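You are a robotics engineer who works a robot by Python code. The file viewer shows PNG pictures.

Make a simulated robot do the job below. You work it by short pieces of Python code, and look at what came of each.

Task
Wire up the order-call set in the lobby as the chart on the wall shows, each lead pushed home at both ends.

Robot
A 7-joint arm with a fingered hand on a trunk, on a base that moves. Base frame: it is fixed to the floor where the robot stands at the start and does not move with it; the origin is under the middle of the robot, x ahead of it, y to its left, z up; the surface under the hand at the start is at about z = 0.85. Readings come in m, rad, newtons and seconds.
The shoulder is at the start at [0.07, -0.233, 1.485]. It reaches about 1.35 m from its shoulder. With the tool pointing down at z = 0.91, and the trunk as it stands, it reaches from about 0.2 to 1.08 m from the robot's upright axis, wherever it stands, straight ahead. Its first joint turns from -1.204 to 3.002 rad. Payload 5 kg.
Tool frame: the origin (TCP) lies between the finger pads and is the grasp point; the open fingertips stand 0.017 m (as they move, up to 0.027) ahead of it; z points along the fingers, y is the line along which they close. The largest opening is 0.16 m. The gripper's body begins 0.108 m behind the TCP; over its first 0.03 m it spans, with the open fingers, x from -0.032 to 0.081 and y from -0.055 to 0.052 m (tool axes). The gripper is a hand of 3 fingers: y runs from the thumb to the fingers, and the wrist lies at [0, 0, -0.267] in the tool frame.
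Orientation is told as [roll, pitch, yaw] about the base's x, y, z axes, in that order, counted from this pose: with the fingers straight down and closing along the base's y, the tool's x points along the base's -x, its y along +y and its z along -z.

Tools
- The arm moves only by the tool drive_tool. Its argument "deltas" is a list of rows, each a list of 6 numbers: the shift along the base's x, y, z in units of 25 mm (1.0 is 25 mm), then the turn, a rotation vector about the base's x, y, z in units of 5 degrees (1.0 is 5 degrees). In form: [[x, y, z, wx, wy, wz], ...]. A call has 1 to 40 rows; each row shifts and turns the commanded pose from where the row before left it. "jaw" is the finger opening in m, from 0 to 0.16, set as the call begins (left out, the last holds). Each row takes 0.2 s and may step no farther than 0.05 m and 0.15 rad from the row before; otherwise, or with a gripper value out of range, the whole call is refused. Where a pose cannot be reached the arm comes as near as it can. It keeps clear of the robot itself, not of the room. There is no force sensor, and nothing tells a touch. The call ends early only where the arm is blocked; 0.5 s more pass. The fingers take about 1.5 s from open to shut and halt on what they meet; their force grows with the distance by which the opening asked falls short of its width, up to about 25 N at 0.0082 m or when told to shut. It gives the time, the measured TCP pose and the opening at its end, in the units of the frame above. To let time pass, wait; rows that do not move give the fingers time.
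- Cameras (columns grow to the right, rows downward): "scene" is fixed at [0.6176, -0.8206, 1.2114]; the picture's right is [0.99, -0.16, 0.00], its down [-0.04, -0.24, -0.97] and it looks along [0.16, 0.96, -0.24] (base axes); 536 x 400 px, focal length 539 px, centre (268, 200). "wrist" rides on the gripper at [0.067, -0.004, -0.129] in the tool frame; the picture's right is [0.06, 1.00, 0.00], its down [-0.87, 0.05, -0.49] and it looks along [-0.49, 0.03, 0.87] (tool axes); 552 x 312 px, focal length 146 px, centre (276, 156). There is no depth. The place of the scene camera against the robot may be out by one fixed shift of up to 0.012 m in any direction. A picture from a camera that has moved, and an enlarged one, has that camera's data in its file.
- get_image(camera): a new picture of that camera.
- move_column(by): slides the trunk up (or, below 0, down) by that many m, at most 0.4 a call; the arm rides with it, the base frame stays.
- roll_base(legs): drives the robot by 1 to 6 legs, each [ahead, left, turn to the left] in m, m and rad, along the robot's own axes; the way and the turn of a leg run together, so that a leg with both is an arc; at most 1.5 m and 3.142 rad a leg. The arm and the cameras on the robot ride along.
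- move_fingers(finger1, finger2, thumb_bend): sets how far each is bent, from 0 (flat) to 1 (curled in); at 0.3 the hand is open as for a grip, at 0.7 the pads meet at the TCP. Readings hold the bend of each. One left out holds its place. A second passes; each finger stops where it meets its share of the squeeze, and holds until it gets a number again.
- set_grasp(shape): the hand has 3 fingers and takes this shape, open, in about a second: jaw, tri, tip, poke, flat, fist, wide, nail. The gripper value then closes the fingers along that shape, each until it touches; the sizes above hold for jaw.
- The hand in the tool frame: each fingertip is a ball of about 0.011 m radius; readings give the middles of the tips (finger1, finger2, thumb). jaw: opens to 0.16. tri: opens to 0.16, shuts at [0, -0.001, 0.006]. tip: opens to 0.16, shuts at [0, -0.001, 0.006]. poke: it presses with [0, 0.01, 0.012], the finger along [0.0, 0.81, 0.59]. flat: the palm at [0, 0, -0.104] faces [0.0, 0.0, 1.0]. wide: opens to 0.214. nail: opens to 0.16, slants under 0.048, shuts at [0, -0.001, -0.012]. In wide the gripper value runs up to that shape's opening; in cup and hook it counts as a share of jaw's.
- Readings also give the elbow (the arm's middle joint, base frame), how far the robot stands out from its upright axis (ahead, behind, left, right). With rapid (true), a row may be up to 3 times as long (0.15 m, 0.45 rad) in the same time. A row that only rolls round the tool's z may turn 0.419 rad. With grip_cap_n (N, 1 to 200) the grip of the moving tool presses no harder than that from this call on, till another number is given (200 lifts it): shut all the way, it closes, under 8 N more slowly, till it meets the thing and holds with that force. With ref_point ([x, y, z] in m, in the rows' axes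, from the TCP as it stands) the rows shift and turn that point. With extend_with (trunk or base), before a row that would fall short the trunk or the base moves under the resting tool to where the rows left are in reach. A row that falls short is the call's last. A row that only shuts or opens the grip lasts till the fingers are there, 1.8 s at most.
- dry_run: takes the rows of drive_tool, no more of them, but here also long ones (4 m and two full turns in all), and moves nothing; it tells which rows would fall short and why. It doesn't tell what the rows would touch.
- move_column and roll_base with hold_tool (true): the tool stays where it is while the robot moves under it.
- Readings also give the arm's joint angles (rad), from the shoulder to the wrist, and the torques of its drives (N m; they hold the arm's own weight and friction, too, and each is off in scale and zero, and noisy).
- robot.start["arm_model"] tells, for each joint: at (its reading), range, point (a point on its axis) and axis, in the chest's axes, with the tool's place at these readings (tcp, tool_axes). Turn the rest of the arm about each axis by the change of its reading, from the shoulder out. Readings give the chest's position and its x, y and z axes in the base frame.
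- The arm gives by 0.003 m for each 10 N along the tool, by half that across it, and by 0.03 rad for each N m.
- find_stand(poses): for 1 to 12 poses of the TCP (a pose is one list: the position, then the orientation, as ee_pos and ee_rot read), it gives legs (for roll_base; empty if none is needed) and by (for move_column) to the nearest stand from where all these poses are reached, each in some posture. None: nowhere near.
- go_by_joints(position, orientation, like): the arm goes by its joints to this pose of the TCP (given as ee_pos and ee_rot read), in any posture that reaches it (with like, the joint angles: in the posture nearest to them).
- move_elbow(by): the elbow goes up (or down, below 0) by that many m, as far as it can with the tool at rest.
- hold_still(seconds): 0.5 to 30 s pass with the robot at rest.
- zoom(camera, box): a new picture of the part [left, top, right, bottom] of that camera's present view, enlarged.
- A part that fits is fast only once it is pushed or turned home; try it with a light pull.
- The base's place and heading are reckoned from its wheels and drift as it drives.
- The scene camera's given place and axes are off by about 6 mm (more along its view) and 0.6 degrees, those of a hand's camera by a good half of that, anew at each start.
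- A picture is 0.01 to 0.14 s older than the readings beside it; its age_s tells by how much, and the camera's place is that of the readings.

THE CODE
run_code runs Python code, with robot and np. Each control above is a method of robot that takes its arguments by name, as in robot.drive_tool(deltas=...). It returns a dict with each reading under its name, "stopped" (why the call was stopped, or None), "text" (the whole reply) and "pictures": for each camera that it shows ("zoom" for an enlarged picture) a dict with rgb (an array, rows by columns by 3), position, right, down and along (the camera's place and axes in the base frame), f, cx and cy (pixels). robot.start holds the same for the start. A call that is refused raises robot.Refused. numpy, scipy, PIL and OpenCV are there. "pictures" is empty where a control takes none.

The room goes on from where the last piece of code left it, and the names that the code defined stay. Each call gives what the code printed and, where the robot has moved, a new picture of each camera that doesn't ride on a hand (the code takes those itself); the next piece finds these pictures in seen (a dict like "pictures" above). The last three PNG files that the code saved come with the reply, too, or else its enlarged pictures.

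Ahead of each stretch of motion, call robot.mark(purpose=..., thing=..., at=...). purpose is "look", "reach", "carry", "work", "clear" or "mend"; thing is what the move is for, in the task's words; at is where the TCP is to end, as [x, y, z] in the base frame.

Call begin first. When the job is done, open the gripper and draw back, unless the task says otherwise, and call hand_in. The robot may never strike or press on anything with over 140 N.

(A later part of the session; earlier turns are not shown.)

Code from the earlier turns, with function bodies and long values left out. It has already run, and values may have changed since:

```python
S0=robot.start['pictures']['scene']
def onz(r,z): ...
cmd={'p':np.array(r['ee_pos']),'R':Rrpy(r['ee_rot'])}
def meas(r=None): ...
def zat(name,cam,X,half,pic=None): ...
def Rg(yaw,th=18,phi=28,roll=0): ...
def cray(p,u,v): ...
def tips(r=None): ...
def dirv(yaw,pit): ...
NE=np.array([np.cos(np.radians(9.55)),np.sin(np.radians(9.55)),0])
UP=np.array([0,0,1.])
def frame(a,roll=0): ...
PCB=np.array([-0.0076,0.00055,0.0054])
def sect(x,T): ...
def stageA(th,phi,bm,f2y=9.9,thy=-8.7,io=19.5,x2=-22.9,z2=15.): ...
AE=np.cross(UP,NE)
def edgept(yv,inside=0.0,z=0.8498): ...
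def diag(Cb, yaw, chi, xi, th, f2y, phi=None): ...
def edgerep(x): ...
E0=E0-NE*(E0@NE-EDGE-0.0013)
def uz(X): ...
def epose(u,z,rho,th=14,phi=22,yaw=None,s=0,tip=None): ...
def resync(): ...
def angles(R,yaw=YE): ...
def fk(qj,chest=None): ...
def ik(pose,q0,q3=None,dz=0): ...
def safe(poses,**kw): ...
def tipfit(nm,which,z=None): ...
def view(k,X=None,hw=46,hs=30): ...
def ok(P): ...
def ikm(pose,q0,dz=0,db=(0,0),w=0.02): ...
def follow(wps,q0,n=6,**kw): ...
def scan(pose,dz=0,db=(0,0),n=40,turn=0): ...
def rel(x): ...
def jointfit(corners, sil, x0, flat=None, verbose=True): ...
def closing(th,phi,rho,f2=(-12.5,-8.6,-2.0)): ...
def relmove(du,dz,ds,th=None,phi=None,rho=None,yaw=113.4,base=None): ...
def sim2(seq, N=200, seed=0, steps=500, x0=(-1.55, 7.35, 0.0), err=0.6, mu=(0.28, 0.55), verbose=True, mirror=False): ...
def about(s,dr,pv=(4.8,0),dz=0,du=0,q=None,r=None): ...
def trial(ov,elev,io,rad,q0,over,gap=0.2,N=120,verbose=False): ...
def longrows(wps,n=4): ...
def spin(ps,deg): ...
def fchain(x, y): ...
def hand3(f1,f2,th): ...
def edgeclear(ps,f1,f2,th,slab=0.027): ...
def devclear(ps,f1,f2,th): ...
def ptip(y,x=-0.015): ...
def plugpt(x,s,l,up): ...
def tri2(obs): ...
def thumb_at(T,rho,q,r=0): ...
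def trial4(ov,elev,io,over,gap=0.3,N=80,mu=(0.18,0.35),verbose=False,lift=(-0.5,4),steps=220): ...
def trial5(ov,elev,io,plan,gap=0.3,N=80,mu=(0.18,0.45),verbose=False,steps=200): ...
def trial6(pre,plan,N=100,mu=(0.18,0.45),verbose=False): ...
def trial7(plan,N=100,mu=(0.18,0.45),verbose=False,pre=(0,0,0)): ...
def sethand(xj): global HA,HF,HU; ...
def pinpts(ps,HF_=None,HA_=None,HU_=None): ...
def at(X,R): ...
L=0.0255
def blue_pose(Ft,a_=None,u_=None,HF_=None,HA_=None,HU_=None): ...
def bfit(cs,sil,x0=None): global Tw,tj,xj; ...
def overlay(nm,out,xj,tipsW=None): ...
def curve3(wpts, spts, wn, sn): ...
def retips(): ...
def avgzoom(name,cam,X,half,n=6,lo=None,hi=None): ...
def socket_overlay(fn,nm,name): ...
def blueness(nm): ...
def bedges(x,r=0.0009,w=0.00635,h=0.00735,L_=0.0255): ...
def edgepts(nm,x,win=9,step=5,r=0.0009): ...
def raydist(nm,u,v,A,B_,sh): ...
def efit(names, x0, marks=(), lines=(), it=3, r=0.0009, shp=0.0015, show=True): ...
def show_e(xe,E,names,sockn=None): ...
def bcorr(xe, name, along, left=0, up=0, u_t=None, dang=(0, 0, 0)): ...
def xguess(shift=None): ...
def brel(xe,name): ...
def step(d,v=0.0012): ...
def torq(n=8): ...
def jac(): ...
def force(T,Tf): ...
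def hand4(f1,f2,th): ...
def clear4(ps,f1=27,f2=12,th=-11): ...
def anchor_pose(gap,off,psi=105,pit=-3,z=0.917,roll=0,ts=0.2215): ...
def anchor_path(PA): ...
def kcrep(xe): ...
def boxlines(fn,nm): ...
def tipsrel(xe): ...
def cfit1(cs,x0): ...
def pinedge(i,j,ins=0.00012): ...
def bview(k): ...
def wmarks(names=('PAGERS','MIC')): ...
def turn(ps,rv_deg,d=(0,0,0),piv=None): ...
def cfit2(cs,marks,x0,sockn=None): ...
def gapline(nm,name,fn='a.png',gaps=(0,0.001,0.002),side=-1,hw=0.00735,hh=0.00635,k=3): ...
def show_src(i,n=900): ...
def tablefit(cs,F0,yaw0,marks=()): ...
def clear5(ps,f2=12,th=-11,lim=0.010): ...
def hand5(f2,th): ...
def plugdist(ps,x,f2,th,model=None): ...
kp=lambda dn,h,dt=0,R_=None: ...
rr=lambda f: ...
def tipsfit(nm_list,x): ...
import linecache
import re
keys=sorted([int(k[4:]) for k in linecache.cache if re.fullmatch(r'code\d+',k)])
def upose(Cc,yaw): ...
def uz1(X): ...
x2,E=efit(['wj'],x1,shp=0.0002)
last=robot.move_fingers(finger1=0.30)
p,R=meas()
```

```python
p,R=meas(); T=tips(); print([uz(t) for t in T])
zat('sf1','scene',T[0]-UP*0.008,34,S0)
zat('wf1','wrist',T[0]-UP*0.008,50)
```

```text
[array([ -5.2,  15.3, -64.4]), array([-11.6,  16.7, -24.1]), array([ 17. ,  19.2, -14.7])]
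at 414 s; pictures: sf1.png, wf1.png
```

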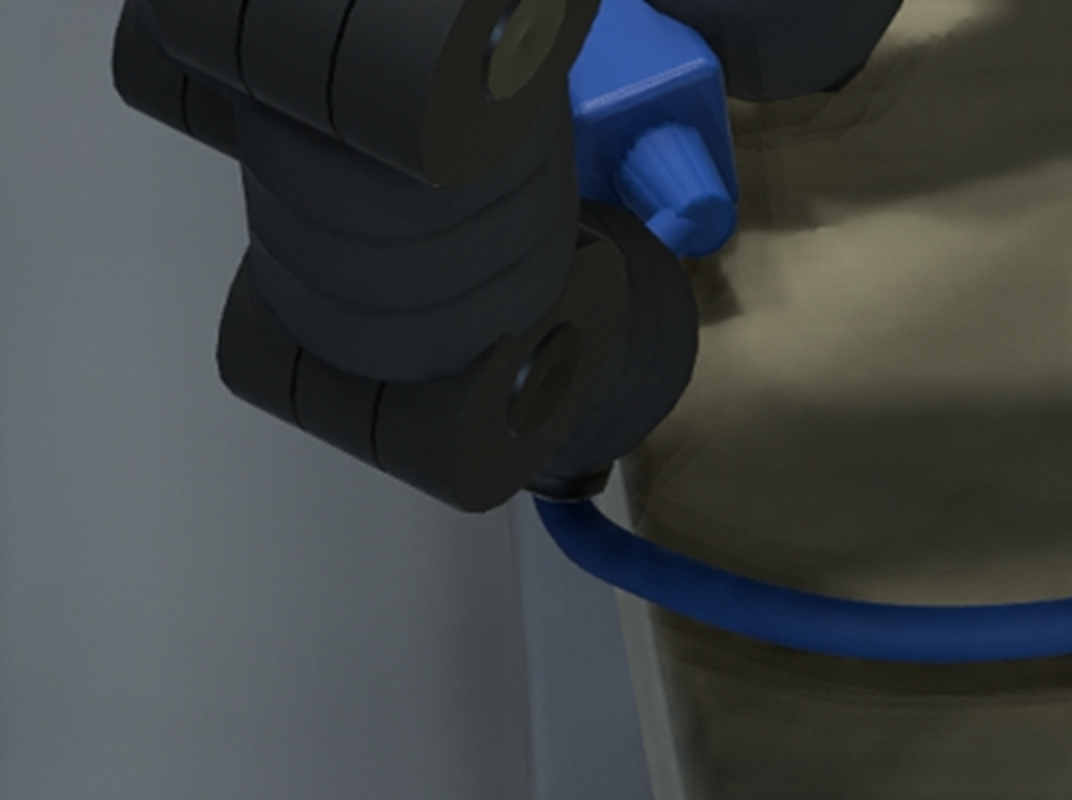

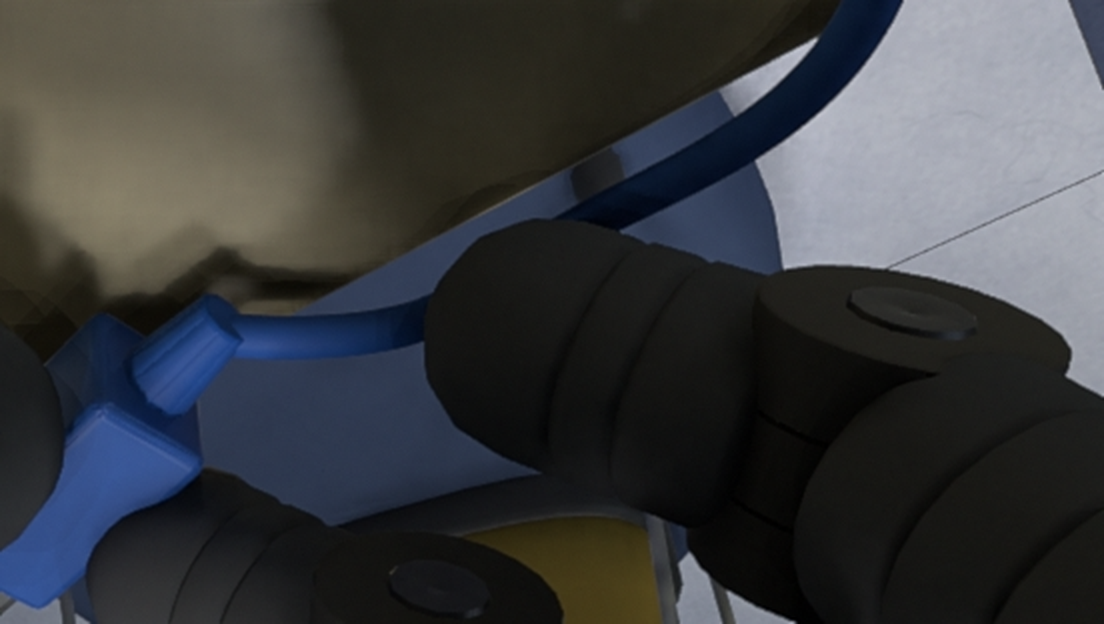

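```python
robot.mark(purpose='reach',thing='blue lead, second plug: grip across its top and bottom',at=[float(v) for v in cmd['p']])
last=robot.move_fingers(finger1=0.30); print(np.round(np.array(last['fingertips'])*1000,1).tolist(),last['bend'],last['joint torques'],last['clock'])
p,R=meas(); view('k',p+R@PCB-UP*0.008,hw=60,hs=40)
```

```text
[[14.8, 55.6, 6.2], [-15.2, 15.2, 9.4], [0.3, -9.6, 4.0]] [0.47, 0.67, 0.7] [44.89, 4.81, 13.86, 3.32, 0.6, 0.23, 0.45] 416.2
f2 [-14.1  18.  -27.4] th [25.5 18.9 -4.5] [13.3226 50.4546  8.1214] [ 1.47  0.78 -2.05  2.   -0.97 -0.05 -1.46]
at 416 s; pictures: scene, wk.png, sk.png
```

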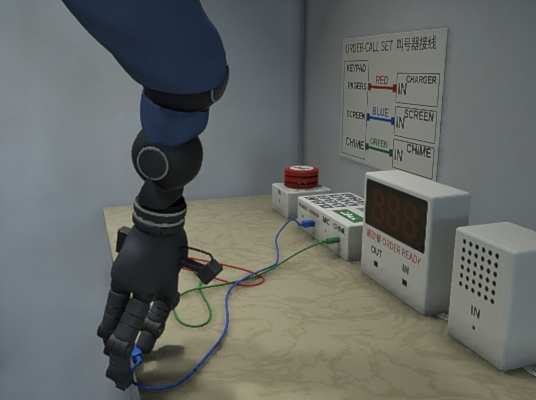

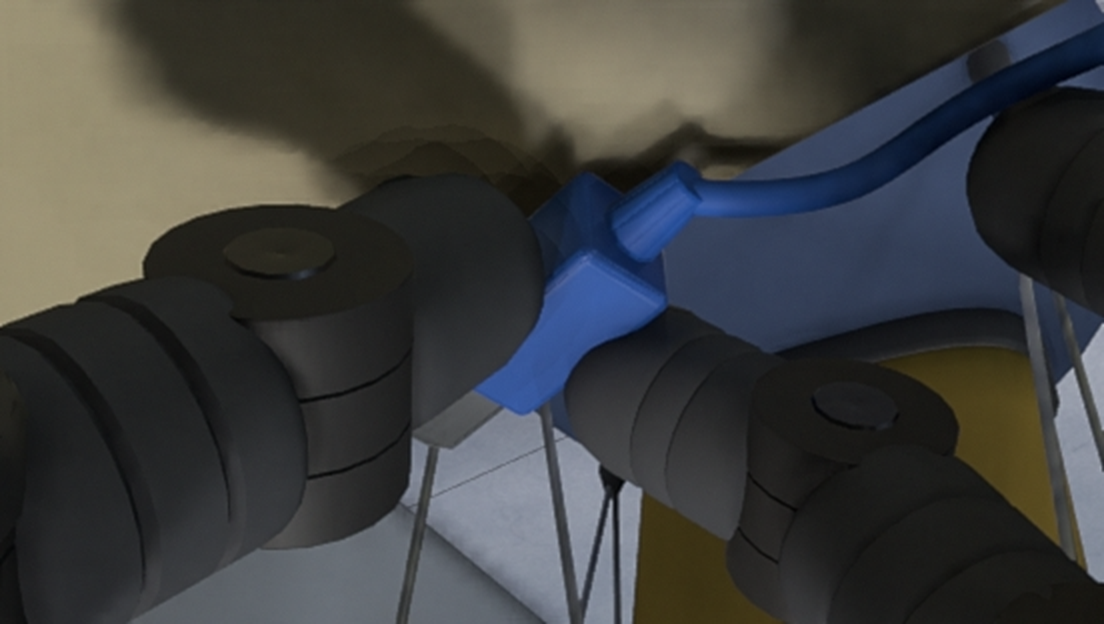

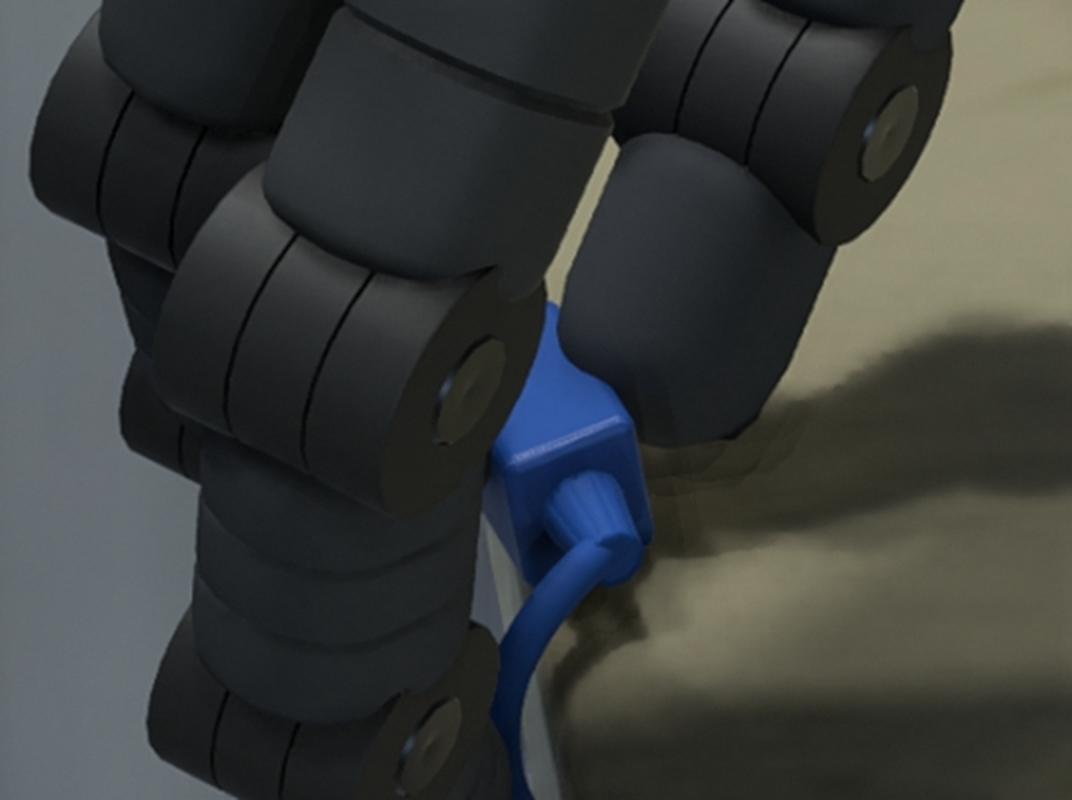

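```python
for k in range(3):
    last=robot.move_fingers(finger1=0.30); print(np.round(np.array(last['fingertips'])*1000,1).tolist(),last['bend'],last['clock'])
    if last['bend'][0]<0.325: break
p,R=meas(); avgzoom('wk','wrist',p+R@PCB-UP*0.008,46,n=3); avgzoom('sk','scene',p+R@PCB-UP*0.008,30,n=3)
```

```text
[[14.6, 73.5, 8.9], [-15.0, 14.0, 7.6], [-0.5, -11.5, 5.7]] [0.39, 0.68, 0.7] 417.1
[[15.2, 90.5, 5.4], [-14.3, 16.9, 8.1], [0.5, -11.1, 3.9]] [0.3, 0.66, 0.7] 418.6
at 419 s; pictures: scene, wk.png, sk.png
```

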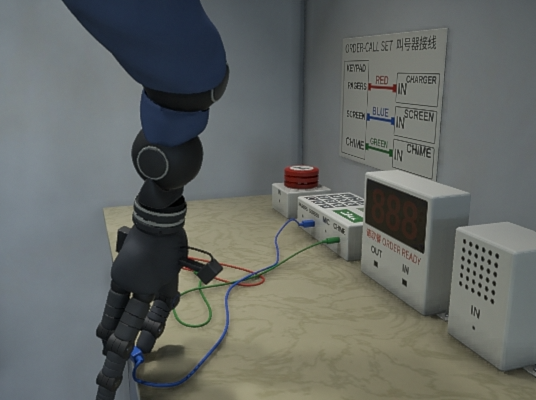

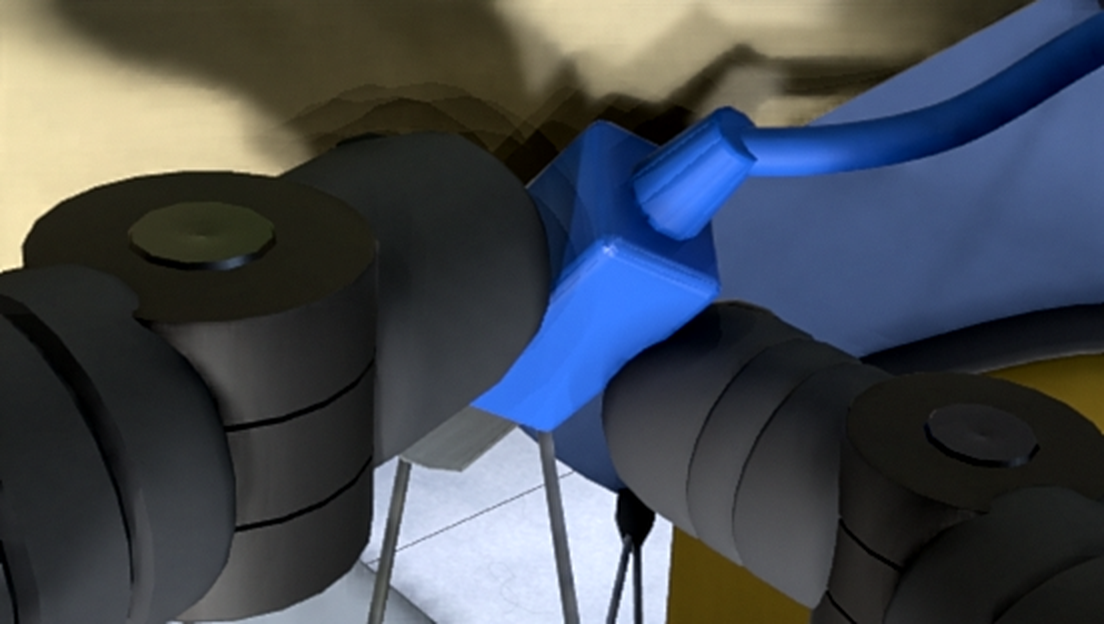

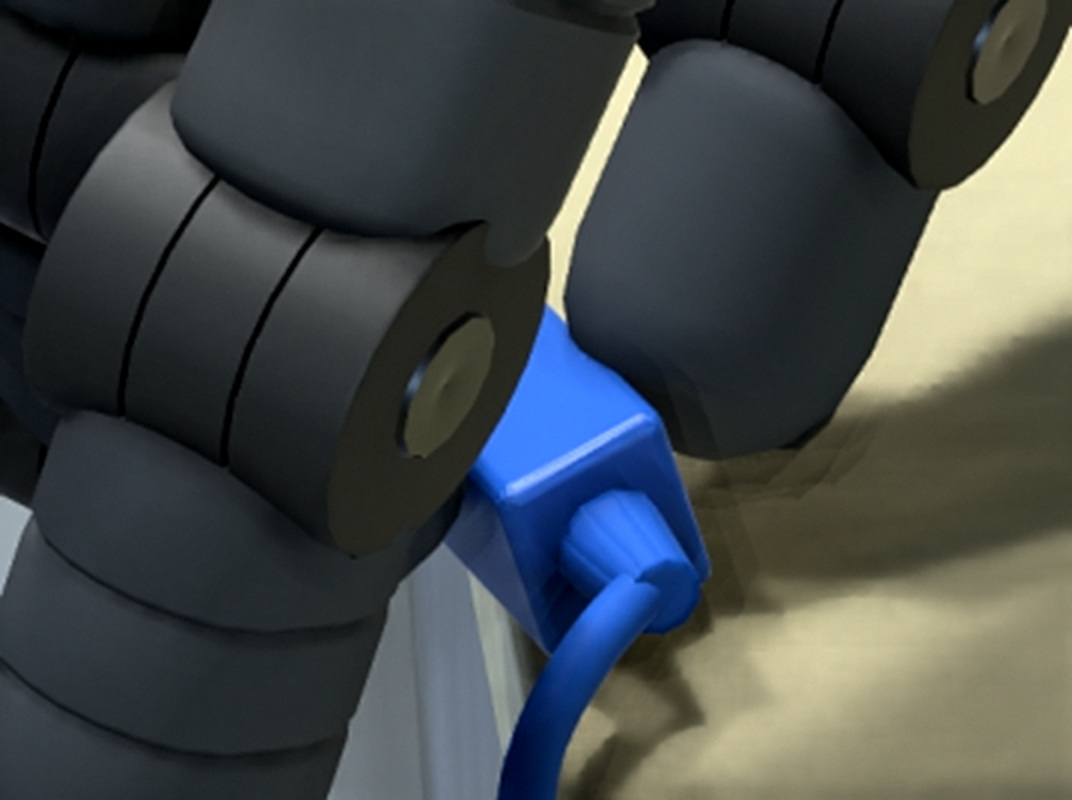

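```python
retips()
cs=[('wk',L,-1,1,608,243),('wk',L,1,1,718,291),('wk',0,1,1,545,430),('wk',L,-1,-1,601,122),('wk',0,-1,1,470,404),
    ('sk',L,1,1,503,497),('sk',L,-1,1,652,415),('sk',L,-1,-1,708,575),('sk',L,1,-1,549,652),('sk',0,-1,1,548,306)]
sil=[('sk',2,u,v) for u,v in[(566,300),(580,345),(700,458),(790,445),(835,415),(868,360)]]+[('wk',2,u,v) for u,v in[(420,133),(490,153),(532,200),(550,270),(540,328)]]+[('wk',1,u,v) for u,v in[(720,302),(603,400),(612,450),(645,500)]]
xj,Tw,tj=jointfit(cs,sil,x2[:6])
xe,E=efit(['wk','sk'],xj[:9]); show_e(xe,E,['wk','sk']); print(uz(xe[:3]),np.degrees(xe[3:6]))
```

```text
tips [[15.2, 91.5, 5.8], [-15.1, 18.5, 8.7], [-0.2, -9.5, 3.5]]
plug [-0.7  6.2 -6.1] [115.5  -4.7 -11.3] hand shift [1.2 3.  0.7] tips [[-13.9, 19.5, 9.9], [0.5, -8.1, 6.8]] rms 2.30
f2 uz [-11.9  15.  -24.4] left/up/behind [13.9 10.5 15.2]
th uz [ 17.3  16.7 -13.3] left/up/behind [-16.9   6.2  12.7]
chi -67 gap 8.9 | xi -6 gap -1.0 | iota -7.9 | th_eff 19.8
  s 0 [[-5.2, -2.2], [6.8, 0.3], [3.7, 14.7]] (BL,BR,TR)
  s 0.0128 [[-1.7, -1.1], [10.3, 1.3], [7.2, 15.7]] (BL,BR,TR)
  s 0.0255 [[1.8, -0.1], [13.7, 2.4], [10.6, 16.8]] (BL,BR,TR)
n 140 rms 0.40 ang [114.8  -3.4 -12.2] +- [0.4 0.7 0.5] shift [0.3 0.9 0.7]
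{('wk', (0, 1, 1), (0, -1, 1)): (11, 0.4), ('wk', (0, -1, -1), (1, -1, -1)): (18, -0.3), ('wk', (1, -1, -1), (1, 1, -1)): (13, 0.3), ('wk', (1, 1, 1), (0, 1, 1)): (24, -0.4), ('sk', (1, -1, -1), (1, 1, -1)): (2, -0.2), ('sk', (1, 1, -1), (0, 1, -1)): (23, -0.1), ('sk', (0, -1, 1), (1, -1, 1)): (18, -0.1), ('sk', (1, -1, 1), (1, -1, -1)): (31, 0.0)} [0.2 0.6 0.5]
[-0.5  7.8 -8.4] [114.7886  -3.4178 -12.1982]
at 419 s; pictures: scene, a.png, b.png
```

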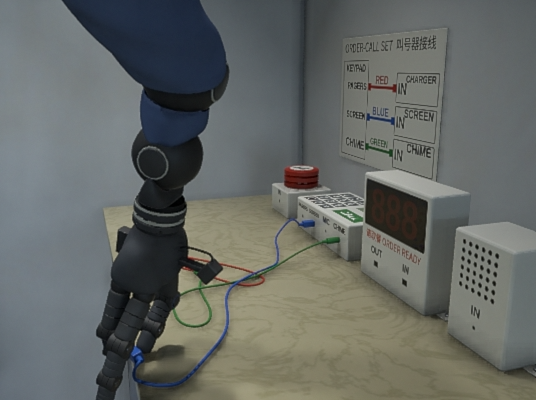

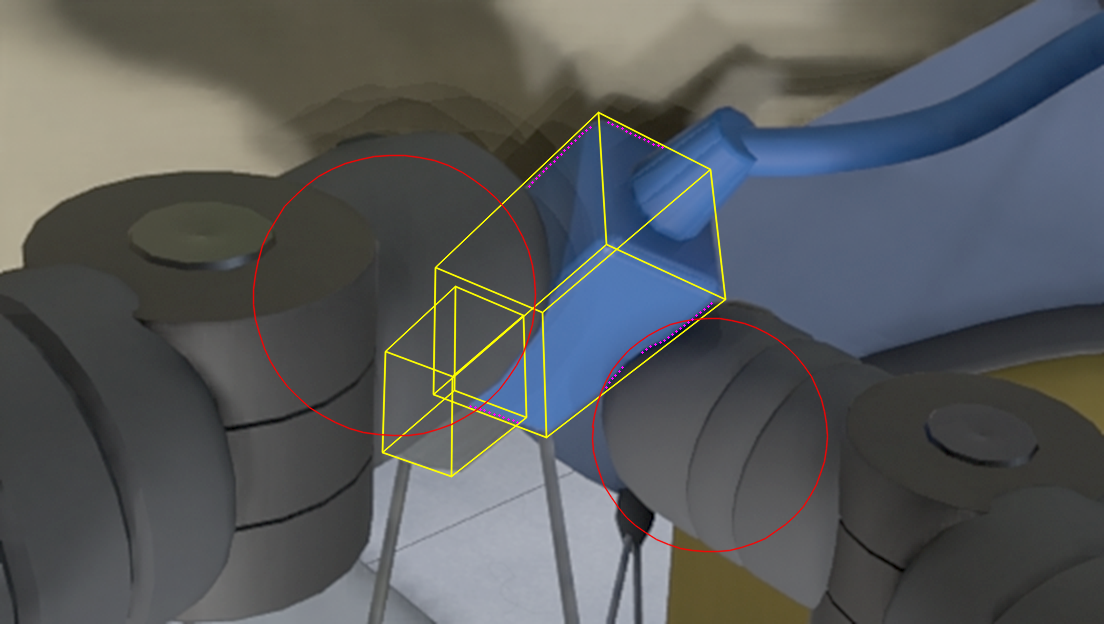

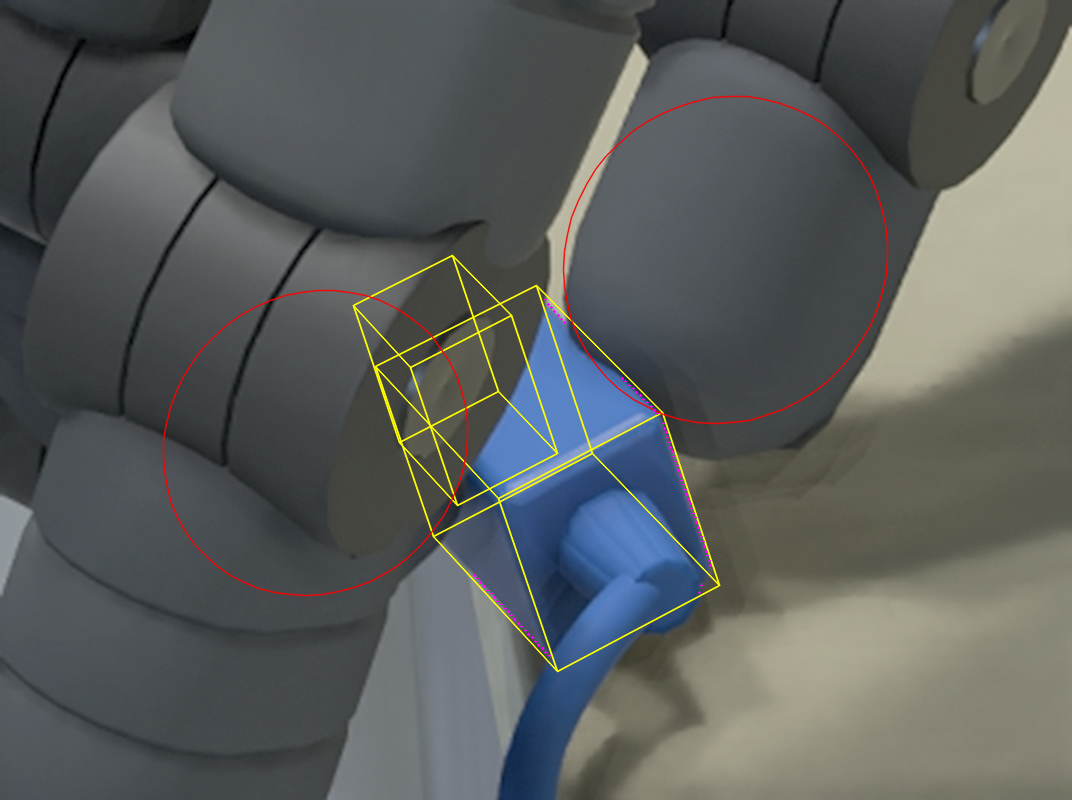

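```python
import time; t0=time.time()
once=[(0,0,0,11,0),(0,4,0,11,0),(-2,12,0,11,0)]
for ov in (3.5,4.5,5.5,6.3):
    el=np.degrees(np.arccos((11.7-ov)/10.8)); print('ov',ov,'elev %.0f'%el,[(io,trial5(ov,el,io,once,N=60)) for io in (48,52,56,60)],round(time.time()-t0))
```

```text
ov 3.5 elev 41 [(48, '0.43(53)'), (52, '0.92(80)'), (56, '0.62(78)'), (60, '0.10(75)')] 3
ov 4.5 elev 48 [(48, '0.05(52)'), (52, '0.82(83)'), (56, '1.00(82)'), (60, '0.67(79)')] 5
ov 5.5 elev 55 [(48, '0.00(-)'), (52, '0.47(59)'), (56, '1.00(84)'), (60, '1.00(83)')] 7
ov 6.3 elev 60 [(48, '0.00(-)'), (52, '0.07(58)'), (56, '0.95(84)'), (60, '1.00(84)')] 9
at 419 s; pictures: none, as the robot has not moved
```

```python
robot.mark(purpose='carry',thing='blue lead, second plug, to the counter edge',at=[float(v) for v in cmd['p']-NE*0.0025])
last=robot.move_fingers(finger2=0.70); print(np.round(np.array(last['fingertips'])*1000,1).tolist(),last['bend'])
p0,Rp=cmd['p'].copy(),cmd['R'].copy()
r=safe([(p0+(UP*h-NE*o)/1000,Rp) for h,o in((0.8,0.1),(1.2,0.8),(1.2,1.7),(0.6,2.3),(-0.3,2.5),(-0.6,2.5))])
p,R=meas(); avgzoom('wl','wrist',p+R@PCB-UP*0.008,46,n=3); avgzoom('sl','scene',p+R@PCB-UP*0.008,30,n=3)
```

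```text
[[15.2, 90.5, 5.4], [-14.6, 15.2, 7.8], [-0.3, -9.9, 4.2]] [0.3, 0.67, 0.7]
err mm [-0.4 -0.6  0.8] deg [0.32 0.18 0.37]
at 421 s; pictures: scene, wl.png, sl.png
```

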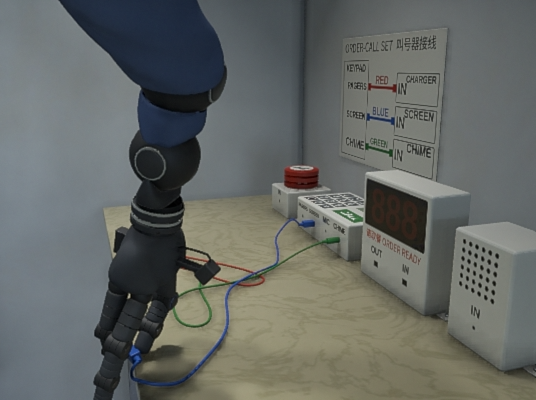

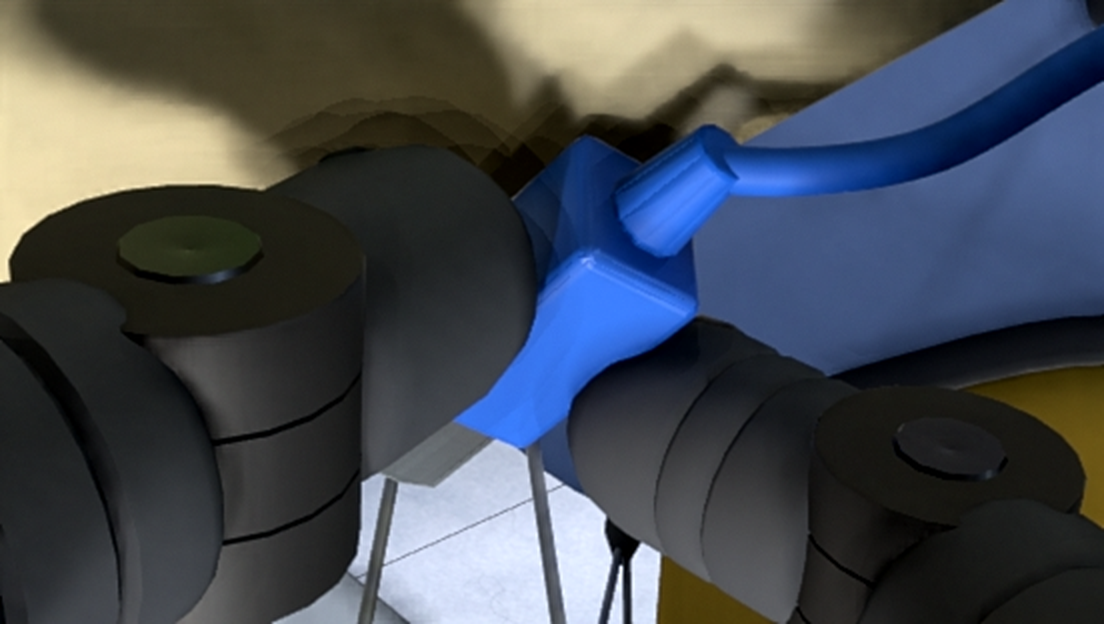

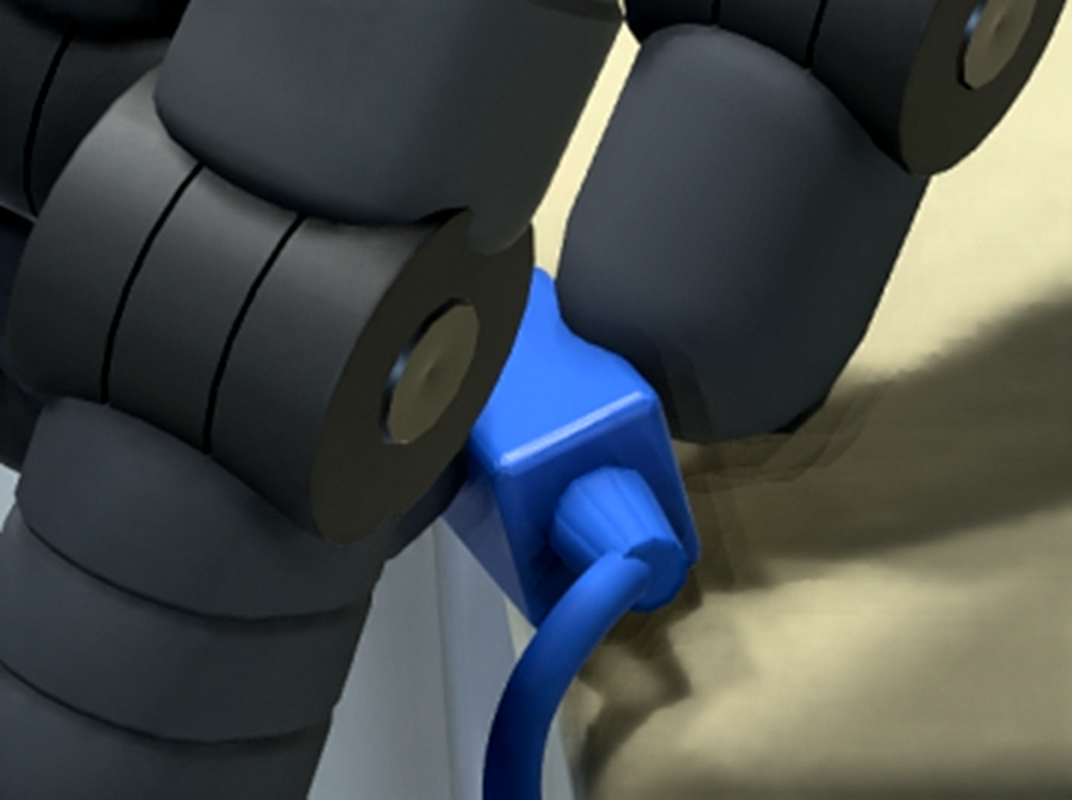

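```python
cs=[('wl',L,-1,1,588,253),('wl',L,1,1,696,309),('wl',0,1,1,525,447),('wl',L,-1,-1,586,138),('wl',0,-1,1,455,418),
    ('sl',L,1,1,498,469),('sl',L,-1,1,651,393),('sl',L,-1,-1,700,555),('sl',L,1,-1,535,625),('sl',0,-1,1,545,268)]
x1=cfit2(cs,[],xe)
xe,E=efit(['wl','sl'],x1); show_e(xe,E,['wl','sl']); tipsrel(xe)
def section2(x):
    a=dirv(x[3],x[4]); n,u=frame(a,x[5])
    for s_ in(0,0.013,0.0255): print('  s',s_,[uz(x[:3]-a*s_+n*i*0.00635+u*j*0.00735).tolist() for i,j in((1,-1),(-1,-1),(-1,1))],'(BL,BR,TR)')
section2(xe)
# the edge as the scene camera sees it here
for uv in [(512,620),(545,715),(575,800)]: print(uz(onz(cray('sl',*uv),0.8498)))
for uv in [(760,133),(900,60),(1000,8)]:
    o,d=cray('wl',*uv); print(uz(onz((o+xe[6:9],d),0.8498)))
```

```text
rms 2.71 [115.1  -2.   -9.2] [3.9 4.1 3.6]
n 112 rms 0.31 ang [113.7  -2.5  -9.8] +- [0.4 0.8 0.6] shift [-0.3  0.7  0.6]
{('wl', (0, 1, 1), (0, -1, 1)): (10, 0.2), ('wl', (0, -1, -1), (1, -1, -1)): (18, -0.2), ('wl', (1, -1, -1), (1, 1, -1)): (12, 0.1), ('wl', (1, 1, 1), (0, 1, 1)): (16, -0.3), ('sl', (1, -1, -1), (1, 1, -1)): (2, -0.3), ('sl', (1, 1, -1), (0, 1, -1)): (9, -0.1), ('sl', (0, 1, -1), (0, 1, 1)): (2, -0.5), ('sl', (0, -1, 1), (1, -1, 1)): (11, -0.2), ('sl', (1, -1, 1), (1, -1, -1)): (32, 0.0)} [-0.2  0.5  0.4]
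f1 n/u/s [59.4  2.9 79.8]
f2 n/u/s [13.   9.8 13.8]
th n/u/s [-15.9   7.   11.7]
  s 0 [[-7.2, -0.4, -8.5], [4.9, 1.7, -5.3], [2.4, 16.2, -5.3]] (BL,BR,TR)
  s 0.013 [[-4.0, 0.2, -21.1], [8.1, 2.3, -17.9], [5.5, 16.8, -17.9]] (BL,BR,TR)
  s 0.0255 [[-0.9, 0.7, -33.2], [11.2, 2.9, -30.0], [8.6, 17.3, -30.0]] (BL,BR,TR)
[ -2.6   0.  -27.9]
[ -1.5   0.  -41.5]
[ -0.5   0.  -53.4]
[  0.7   0.  -41.2]
[  0.6   0.  -54.9]
[  0.6   0.  -64. ]
at 421 s; pictures: a.png, b.png
```

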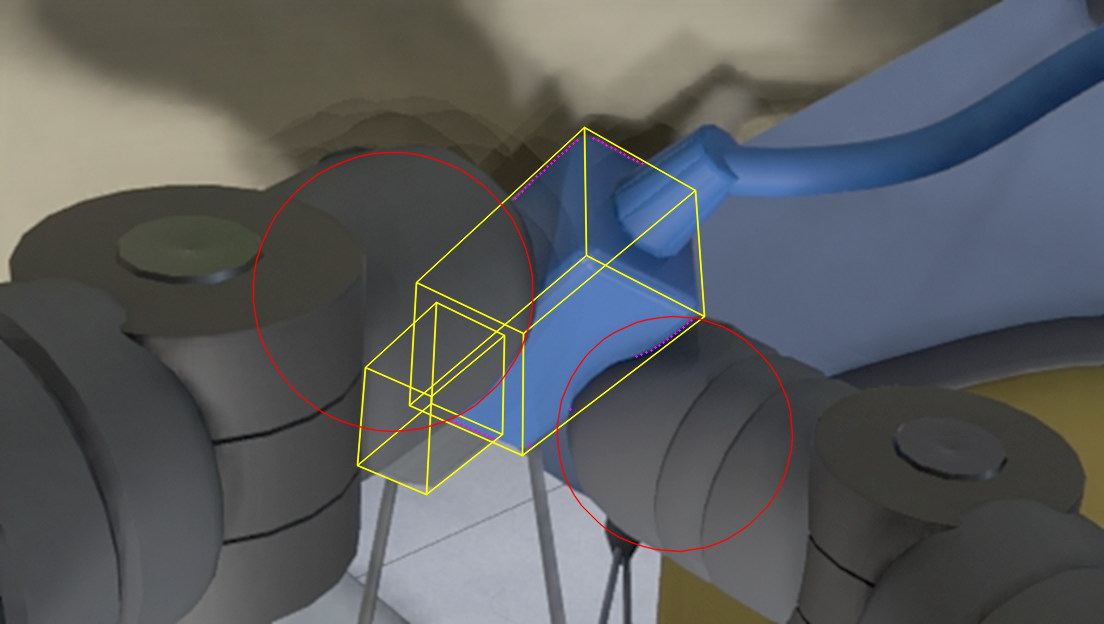

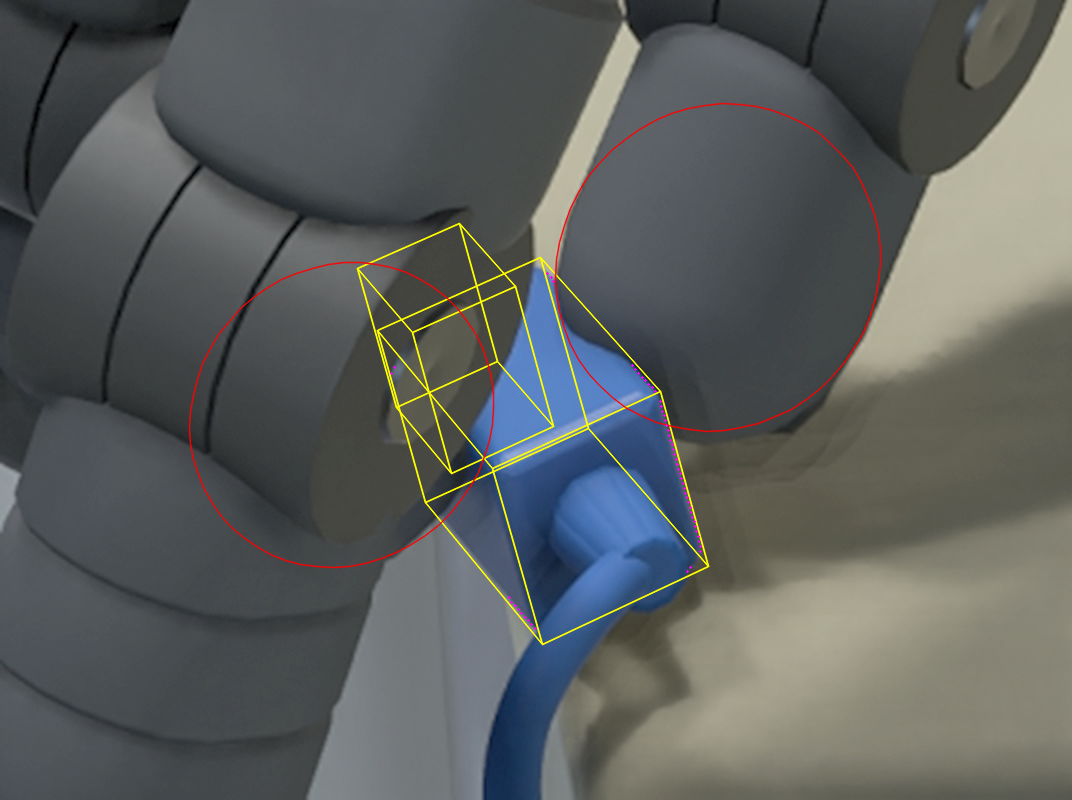

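```python
P=(cmd['p']-UP*0.0011,cmd['R'].copy())
robot.mark(purpose='reach',thing='blue lead, second plug: grip across its top and bottom',at=[float(v) for v in P[0]])
r=safe([P])
last=robot.move_fingers(finger2=0.672,thumb_bend=0.64); print(np.round(np.array(last['fingertips'])*1000,1).tolist(),last['bend'],last['clock'])
p,R=meas(); avgzoom('wm','wrist',p+R@PCB-UP*0.008,46,n=3); avgzoom('sm','scene',p+R@PCB-UP*0.008,30,n=3); retips()
```

```text
err mm [ 0.2 -0.9  2.3] deg [0.32 0.18 0.37]
[[15.2, 90.5, 5.4], [-15.3, 18.2, 6.6], [0.2, -23.6, 4.0]] [0.3, 0.66, 0.63] 422.3
tips [[15.0, 91.5, 6.0], [-15.2, 17.6, 5.7], [-0.4, -23.5, 4.5]]
at 423 s; pictures: scene, wm.png, sm.png
```

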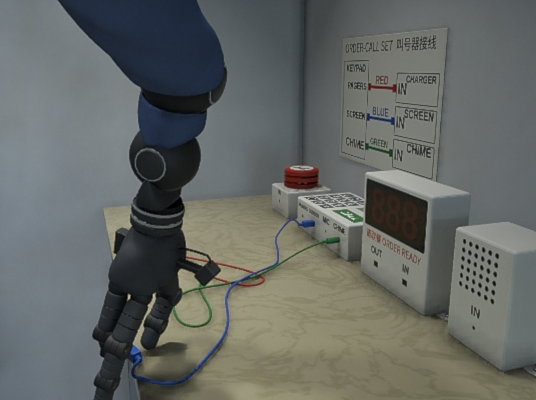

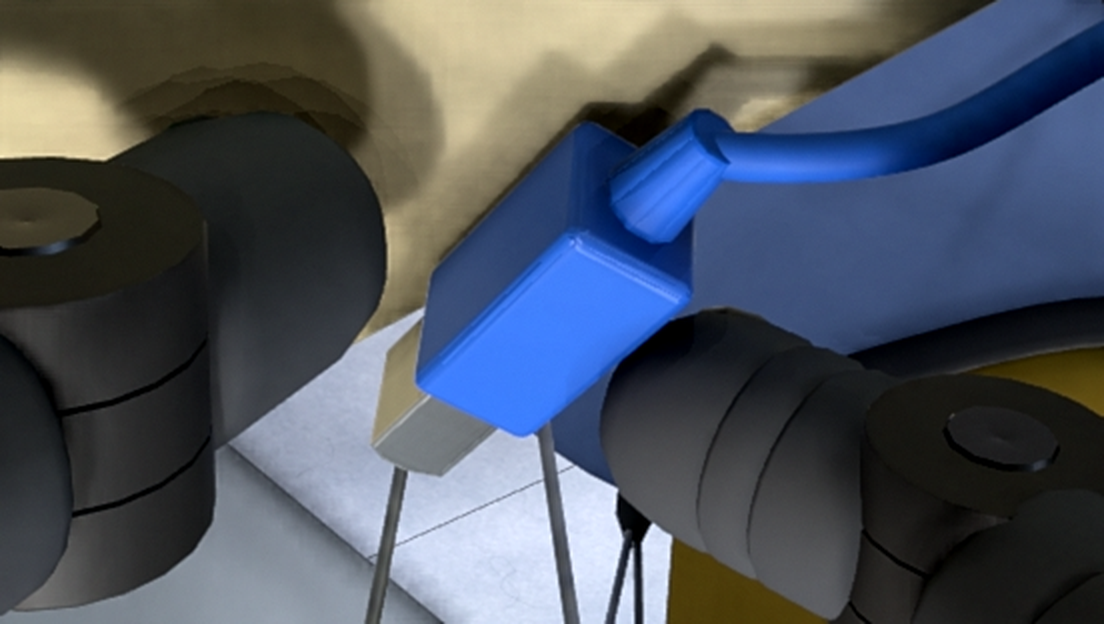

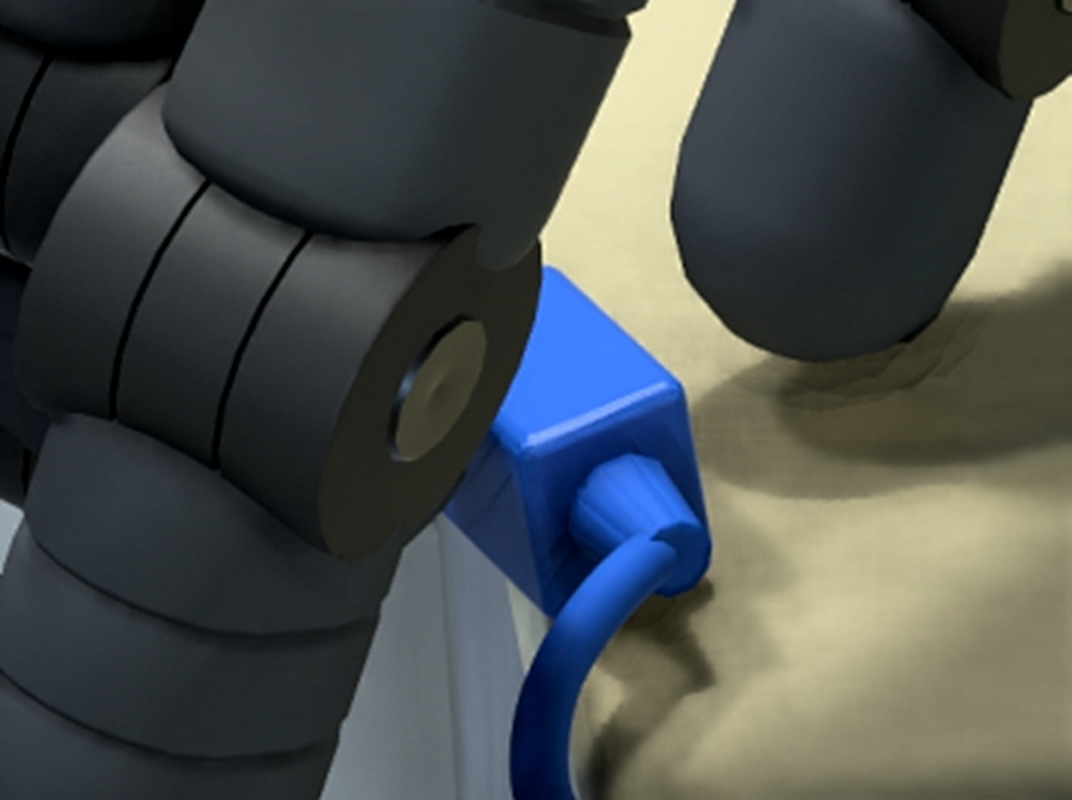

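```python
cs=[('wm',L,-1,1,574,234),('wm',L,1,1,689,297),('wm',0,1,1,527,436),('wm',L,-1,-1,584,123),('wm',0,-1,1,416,384),('wm',0,-1,-1,432,272),
    ('sm',L,1,1,523,447),('sm',L,-1,1,678,380),('sm',L,-1,-1,711,545),('sm',L,1,-1,552,617),('sm',0,-1,1,549,266)]
x1=cfit2(cs,[],xe)
xe,E=efit(['wm','sm'],x1); show_e(xe,E,['wm','sm']); tipsrel(xe); section2(xe)
for uv in [(770,123),(900,55),(990,5),(420,309),(360,341)]:
    o,d=cray('wm',*uv); print(uz(onz((o+xe[6:9],d),0.8498)))
sil=[('sm',2,u,v) for u,v in[(672,210),(686,280),(730,335),(820,360),(890,347),(940,313)]]+[('wm',2,u,v) for u,v in[(280,114),(340,146),(375,195),(387,260),(372,320)]]+[('wm',1,u,v) for u,v in[(730,308),(670,322),(612,372),(600,425),(615,475),(660,515)]]
xj,Tw,tj=jointfit(cs,sil,xe[:6],flat=(0.0128,-1))
```

```text
rms 1.04 [116.5  -4.4  -5.3] [0.3 2.6 2.4]
n 190 rms 0.18 ang [116.3  -3.6  -4.9] +- [0.2 0.4 0.5] shift [-1.1  1.4  0.6]
{('wm', (1, -1, -1), (1, 1, -1)): (11, 0.1), ('wm', (1, 1, 1), (0, 1, 1)): (17, -0.0), ('wm', (0, 1, 1), (0, -1, 1)): (17, -0.0), ('wm', (0, -1, 1), (0, -1, -1)): (21, 0.1), ('wm', (0, -1, -1), (1, -1, -1)): (41, -0.1), ('sm', (1, 1, -1), (0, 1, -1)): (15, -0.3), ('sm', (0, 1, -1), (0, 1, 1)): (2, 0.3), ('sm', (0, 1, 1), (0, -1, 1)): (1, -0.6), ('sm', (0, -1, 1), (1, -1, 1)): (33, -0.1), ('sm', (1, -1, 1), (1, -1, -1)): (32, -0.0)} [-0.8  0.9  0.4]
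f1 n/u/s [64.5 -4.  75.2]
f2 n/u/s [16.9 10.3 12.8]
th n/u/s [-25.7   8.2   3.4]
  s 0 [[-7.8, -0.2, -8.7], [4.3, 0.9, -4.9], [2.8, 15.5, -4.4]] (BL,BR,TR)
  s 0.013 [[-4.1, 0.7, -21.1], [8.0, 1.7, -17.4], [6.6, 16.4, -16.8]] (BL,BR,TR)
  s 0.0255 [[-0.5, 1.5, -33.0], [11.6, 2.5, -29.3], [10.1, 17.2, -28.8]] (BL,BR,TR)
[  0.6   0.  -40.9]
[  0.6   0.  -53.6]
[  0.8   0.  -62. ]
[ 0.3  0.  -0.2]
[0.3 0.  7.8]
plug [-2.5  5.8 -3.3] [116.6  -4.7  -5.2] hand shift [-0.5  3.8  0.8] tips [[-13.3, 19.2, 7.8], [1.5, -22.2, 7.6]] rms 1.18
f2 uz [-14.8  14.8 -23. ] left/up/behind [16.8  9.2 15.9]
th uz [23.3 14.8 -1.1] left/up/behind [-25.9   6.1   6.2]
chi -58 gap 9.1 | xi -4 gap 8.0 | iota -4.2 | th_eff 19.8
  s 0 [[-7.7, -2.0], [4.4, -0.9], [2.7, 13.7]] (BL,BR,TR)
  s 0.0128 [[-4.0, -1.0], [8.1, 0.2], [6.5, 14.8]] (BL,BR,TR)
  s 0.0255 [[-0.2, 0.1], [11.8, 1.2], [10.2, 15.8]] (BL,BR,TR)
at 423 s; pictures: a.png, b.png
```

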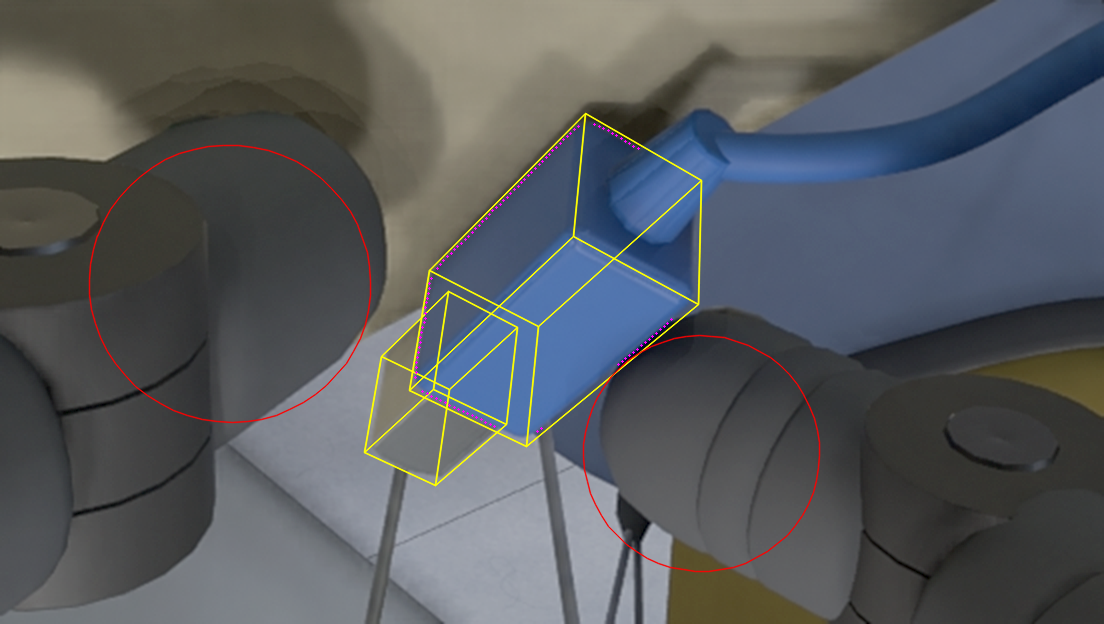

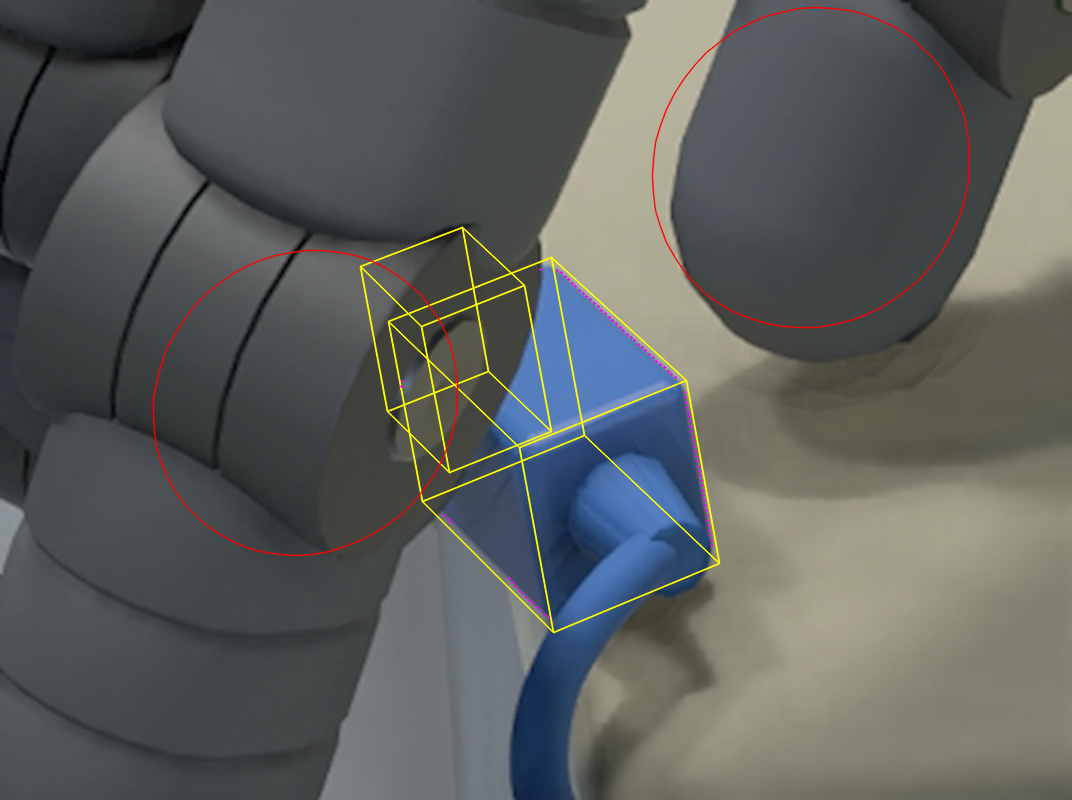

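```python
a=dirv(xe[3],xe[4]); n,u=frame(a,xe[5])
xb=xe.copy(); xb[2]-=0.0011   # bottom on the edge
boot=xb[:3]-a*0.0355
def U3(u_,z_,s_): return E0+(NE*u_+UP*z_+AE*s_)/1000
print('boot',uz(boot))
cab=[onz(cray('sm',*uv),0.8498+z_) for uv,z_ in (((650,550),0.009),((580,620),0.008),((545,700),0.007),((540,790),0.006))]
print([uz(c).tolist() for c in cab])
cab=cab+[U3(-6,5,-100),U3(2,4,-115),U3(20,3,-128)]
CAB=np.concatenate([np.linspace(cab[i],cab[i+1],6) for i in range(len(cab)-1)])
FF=np.array([-0.015,0.0175,0.006]); TT=np.array([0,-0.0235,0.005])
def cabclear(ps,f1,f2,th):
    nm,P,rad=hand3(f1,f2,th); Q=ps[0]+P@ps[1].T; d=np.linalg.norm(Q[:,None]-CAB[None],axis=2).min(1)-rad-0.0022; o={}
    for n_,d_ in zip(nm,d): o[n_]=min(o.get(n_,9),d_)
    return {k:round(float(v*1000),1) for k,v in o.items() if v<0.008}
def fpose(u_,z_,s_,th,phi,rho,yaw=116):
    R=Rg(yaw,th,phi,rho); return (U3(u_,z_,s_)-R@FF,R)
def report(ps):
    print(uz(ps[0]+ps[1]@FF),uz(ps[0]+ps[1]@TT),np.round(angles(ps[1],116)),{k:float(v) for k,v in edgeclear(ps,91,17.5,-23.5).items() if v<7},plugdist(ps,xb,17.5,-23.5,lambda f2,th:hand3(91,f2,th)),cabclear(ps,91,17.5,-23.5))
print(angles(cmd['R'],116))
for w_ in [(-15,15.3,-23,15,33,3),(-16.2,12,-23,25,28,-12),(-16.2,8,-22.5,35,24,-26),(-16.2,3,-22,42,22,-38),(-15.3,-3,-22,46,22,-47),(-13.3,-6.8,-21.5,48,22,-53),(-11.3,-8.5,-21.5,48,22,-56.3)]:
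    report(fpose(*w_))
```

```text
boot [  7.7   8.8 -40.5]
[[6.3, 9.0, -37.2], [0.8, 8.0, -43.4], [-2.4, 7.0, -51.5], [-3.6, 6.0, -61.3]]
[14.7239 33.1653  3.8257]
[-15.   15.3 -23. ] [23.3 16.6 -2.1] [15. 33.  3.] {'th1': 5.0, 'thN': 1.9} {'body:f2a': -0.7} {}
[-16.2  12.  -23. ] [22.3 24.4 -6.4] [ 25.  28. -12.] {} {'body:f2a': 0.6, 'body:f2N': 5.5} {}
[-16.2   8.  -22.5] [19.8 29.4 -9.9] [ 35.  24. -26.] {} {'body:f2a': 0.7, 'body:f2N': 3.8} {}
[-16.2   3.  -22. ] [ 15.6  31.2 -12.2] [ 42.  22. -38.] {'f2a': 6.0, 'f2N': 6.7} {'body:f2a': 1.0, 'body:f2N': 5.2} {}
[-15.3  -3.  -22. ] [ 11.9  30.1 -13.7] [ 46.  22. -47.] {'f2a': 4.8, 'f2N': 5.1} {'body:th1': 4.5, 'body:f2a': 0.8} {}
[-13.3  -6.8 -21.5] [ 10.5  29.1 -14.2] [ 48.  22. -53.] {'f1c': 6.9, 'f2a': 2.8, 'f2N': 2.7} {'body:th1': 3.0, 'body:f2a': 0.4} {}
[-11.3  -8.5 -21.5] [ 10.5  28.8 -14.8] [ 48.  22. -56.] {'f1c': 4.2, 'f2a': 0.8, 'f2N': 0.4} {'body:th1': 2.6, 'body:f2a': 0.1} {}
at 423 s; pictures: none, as the robot has not moved
```

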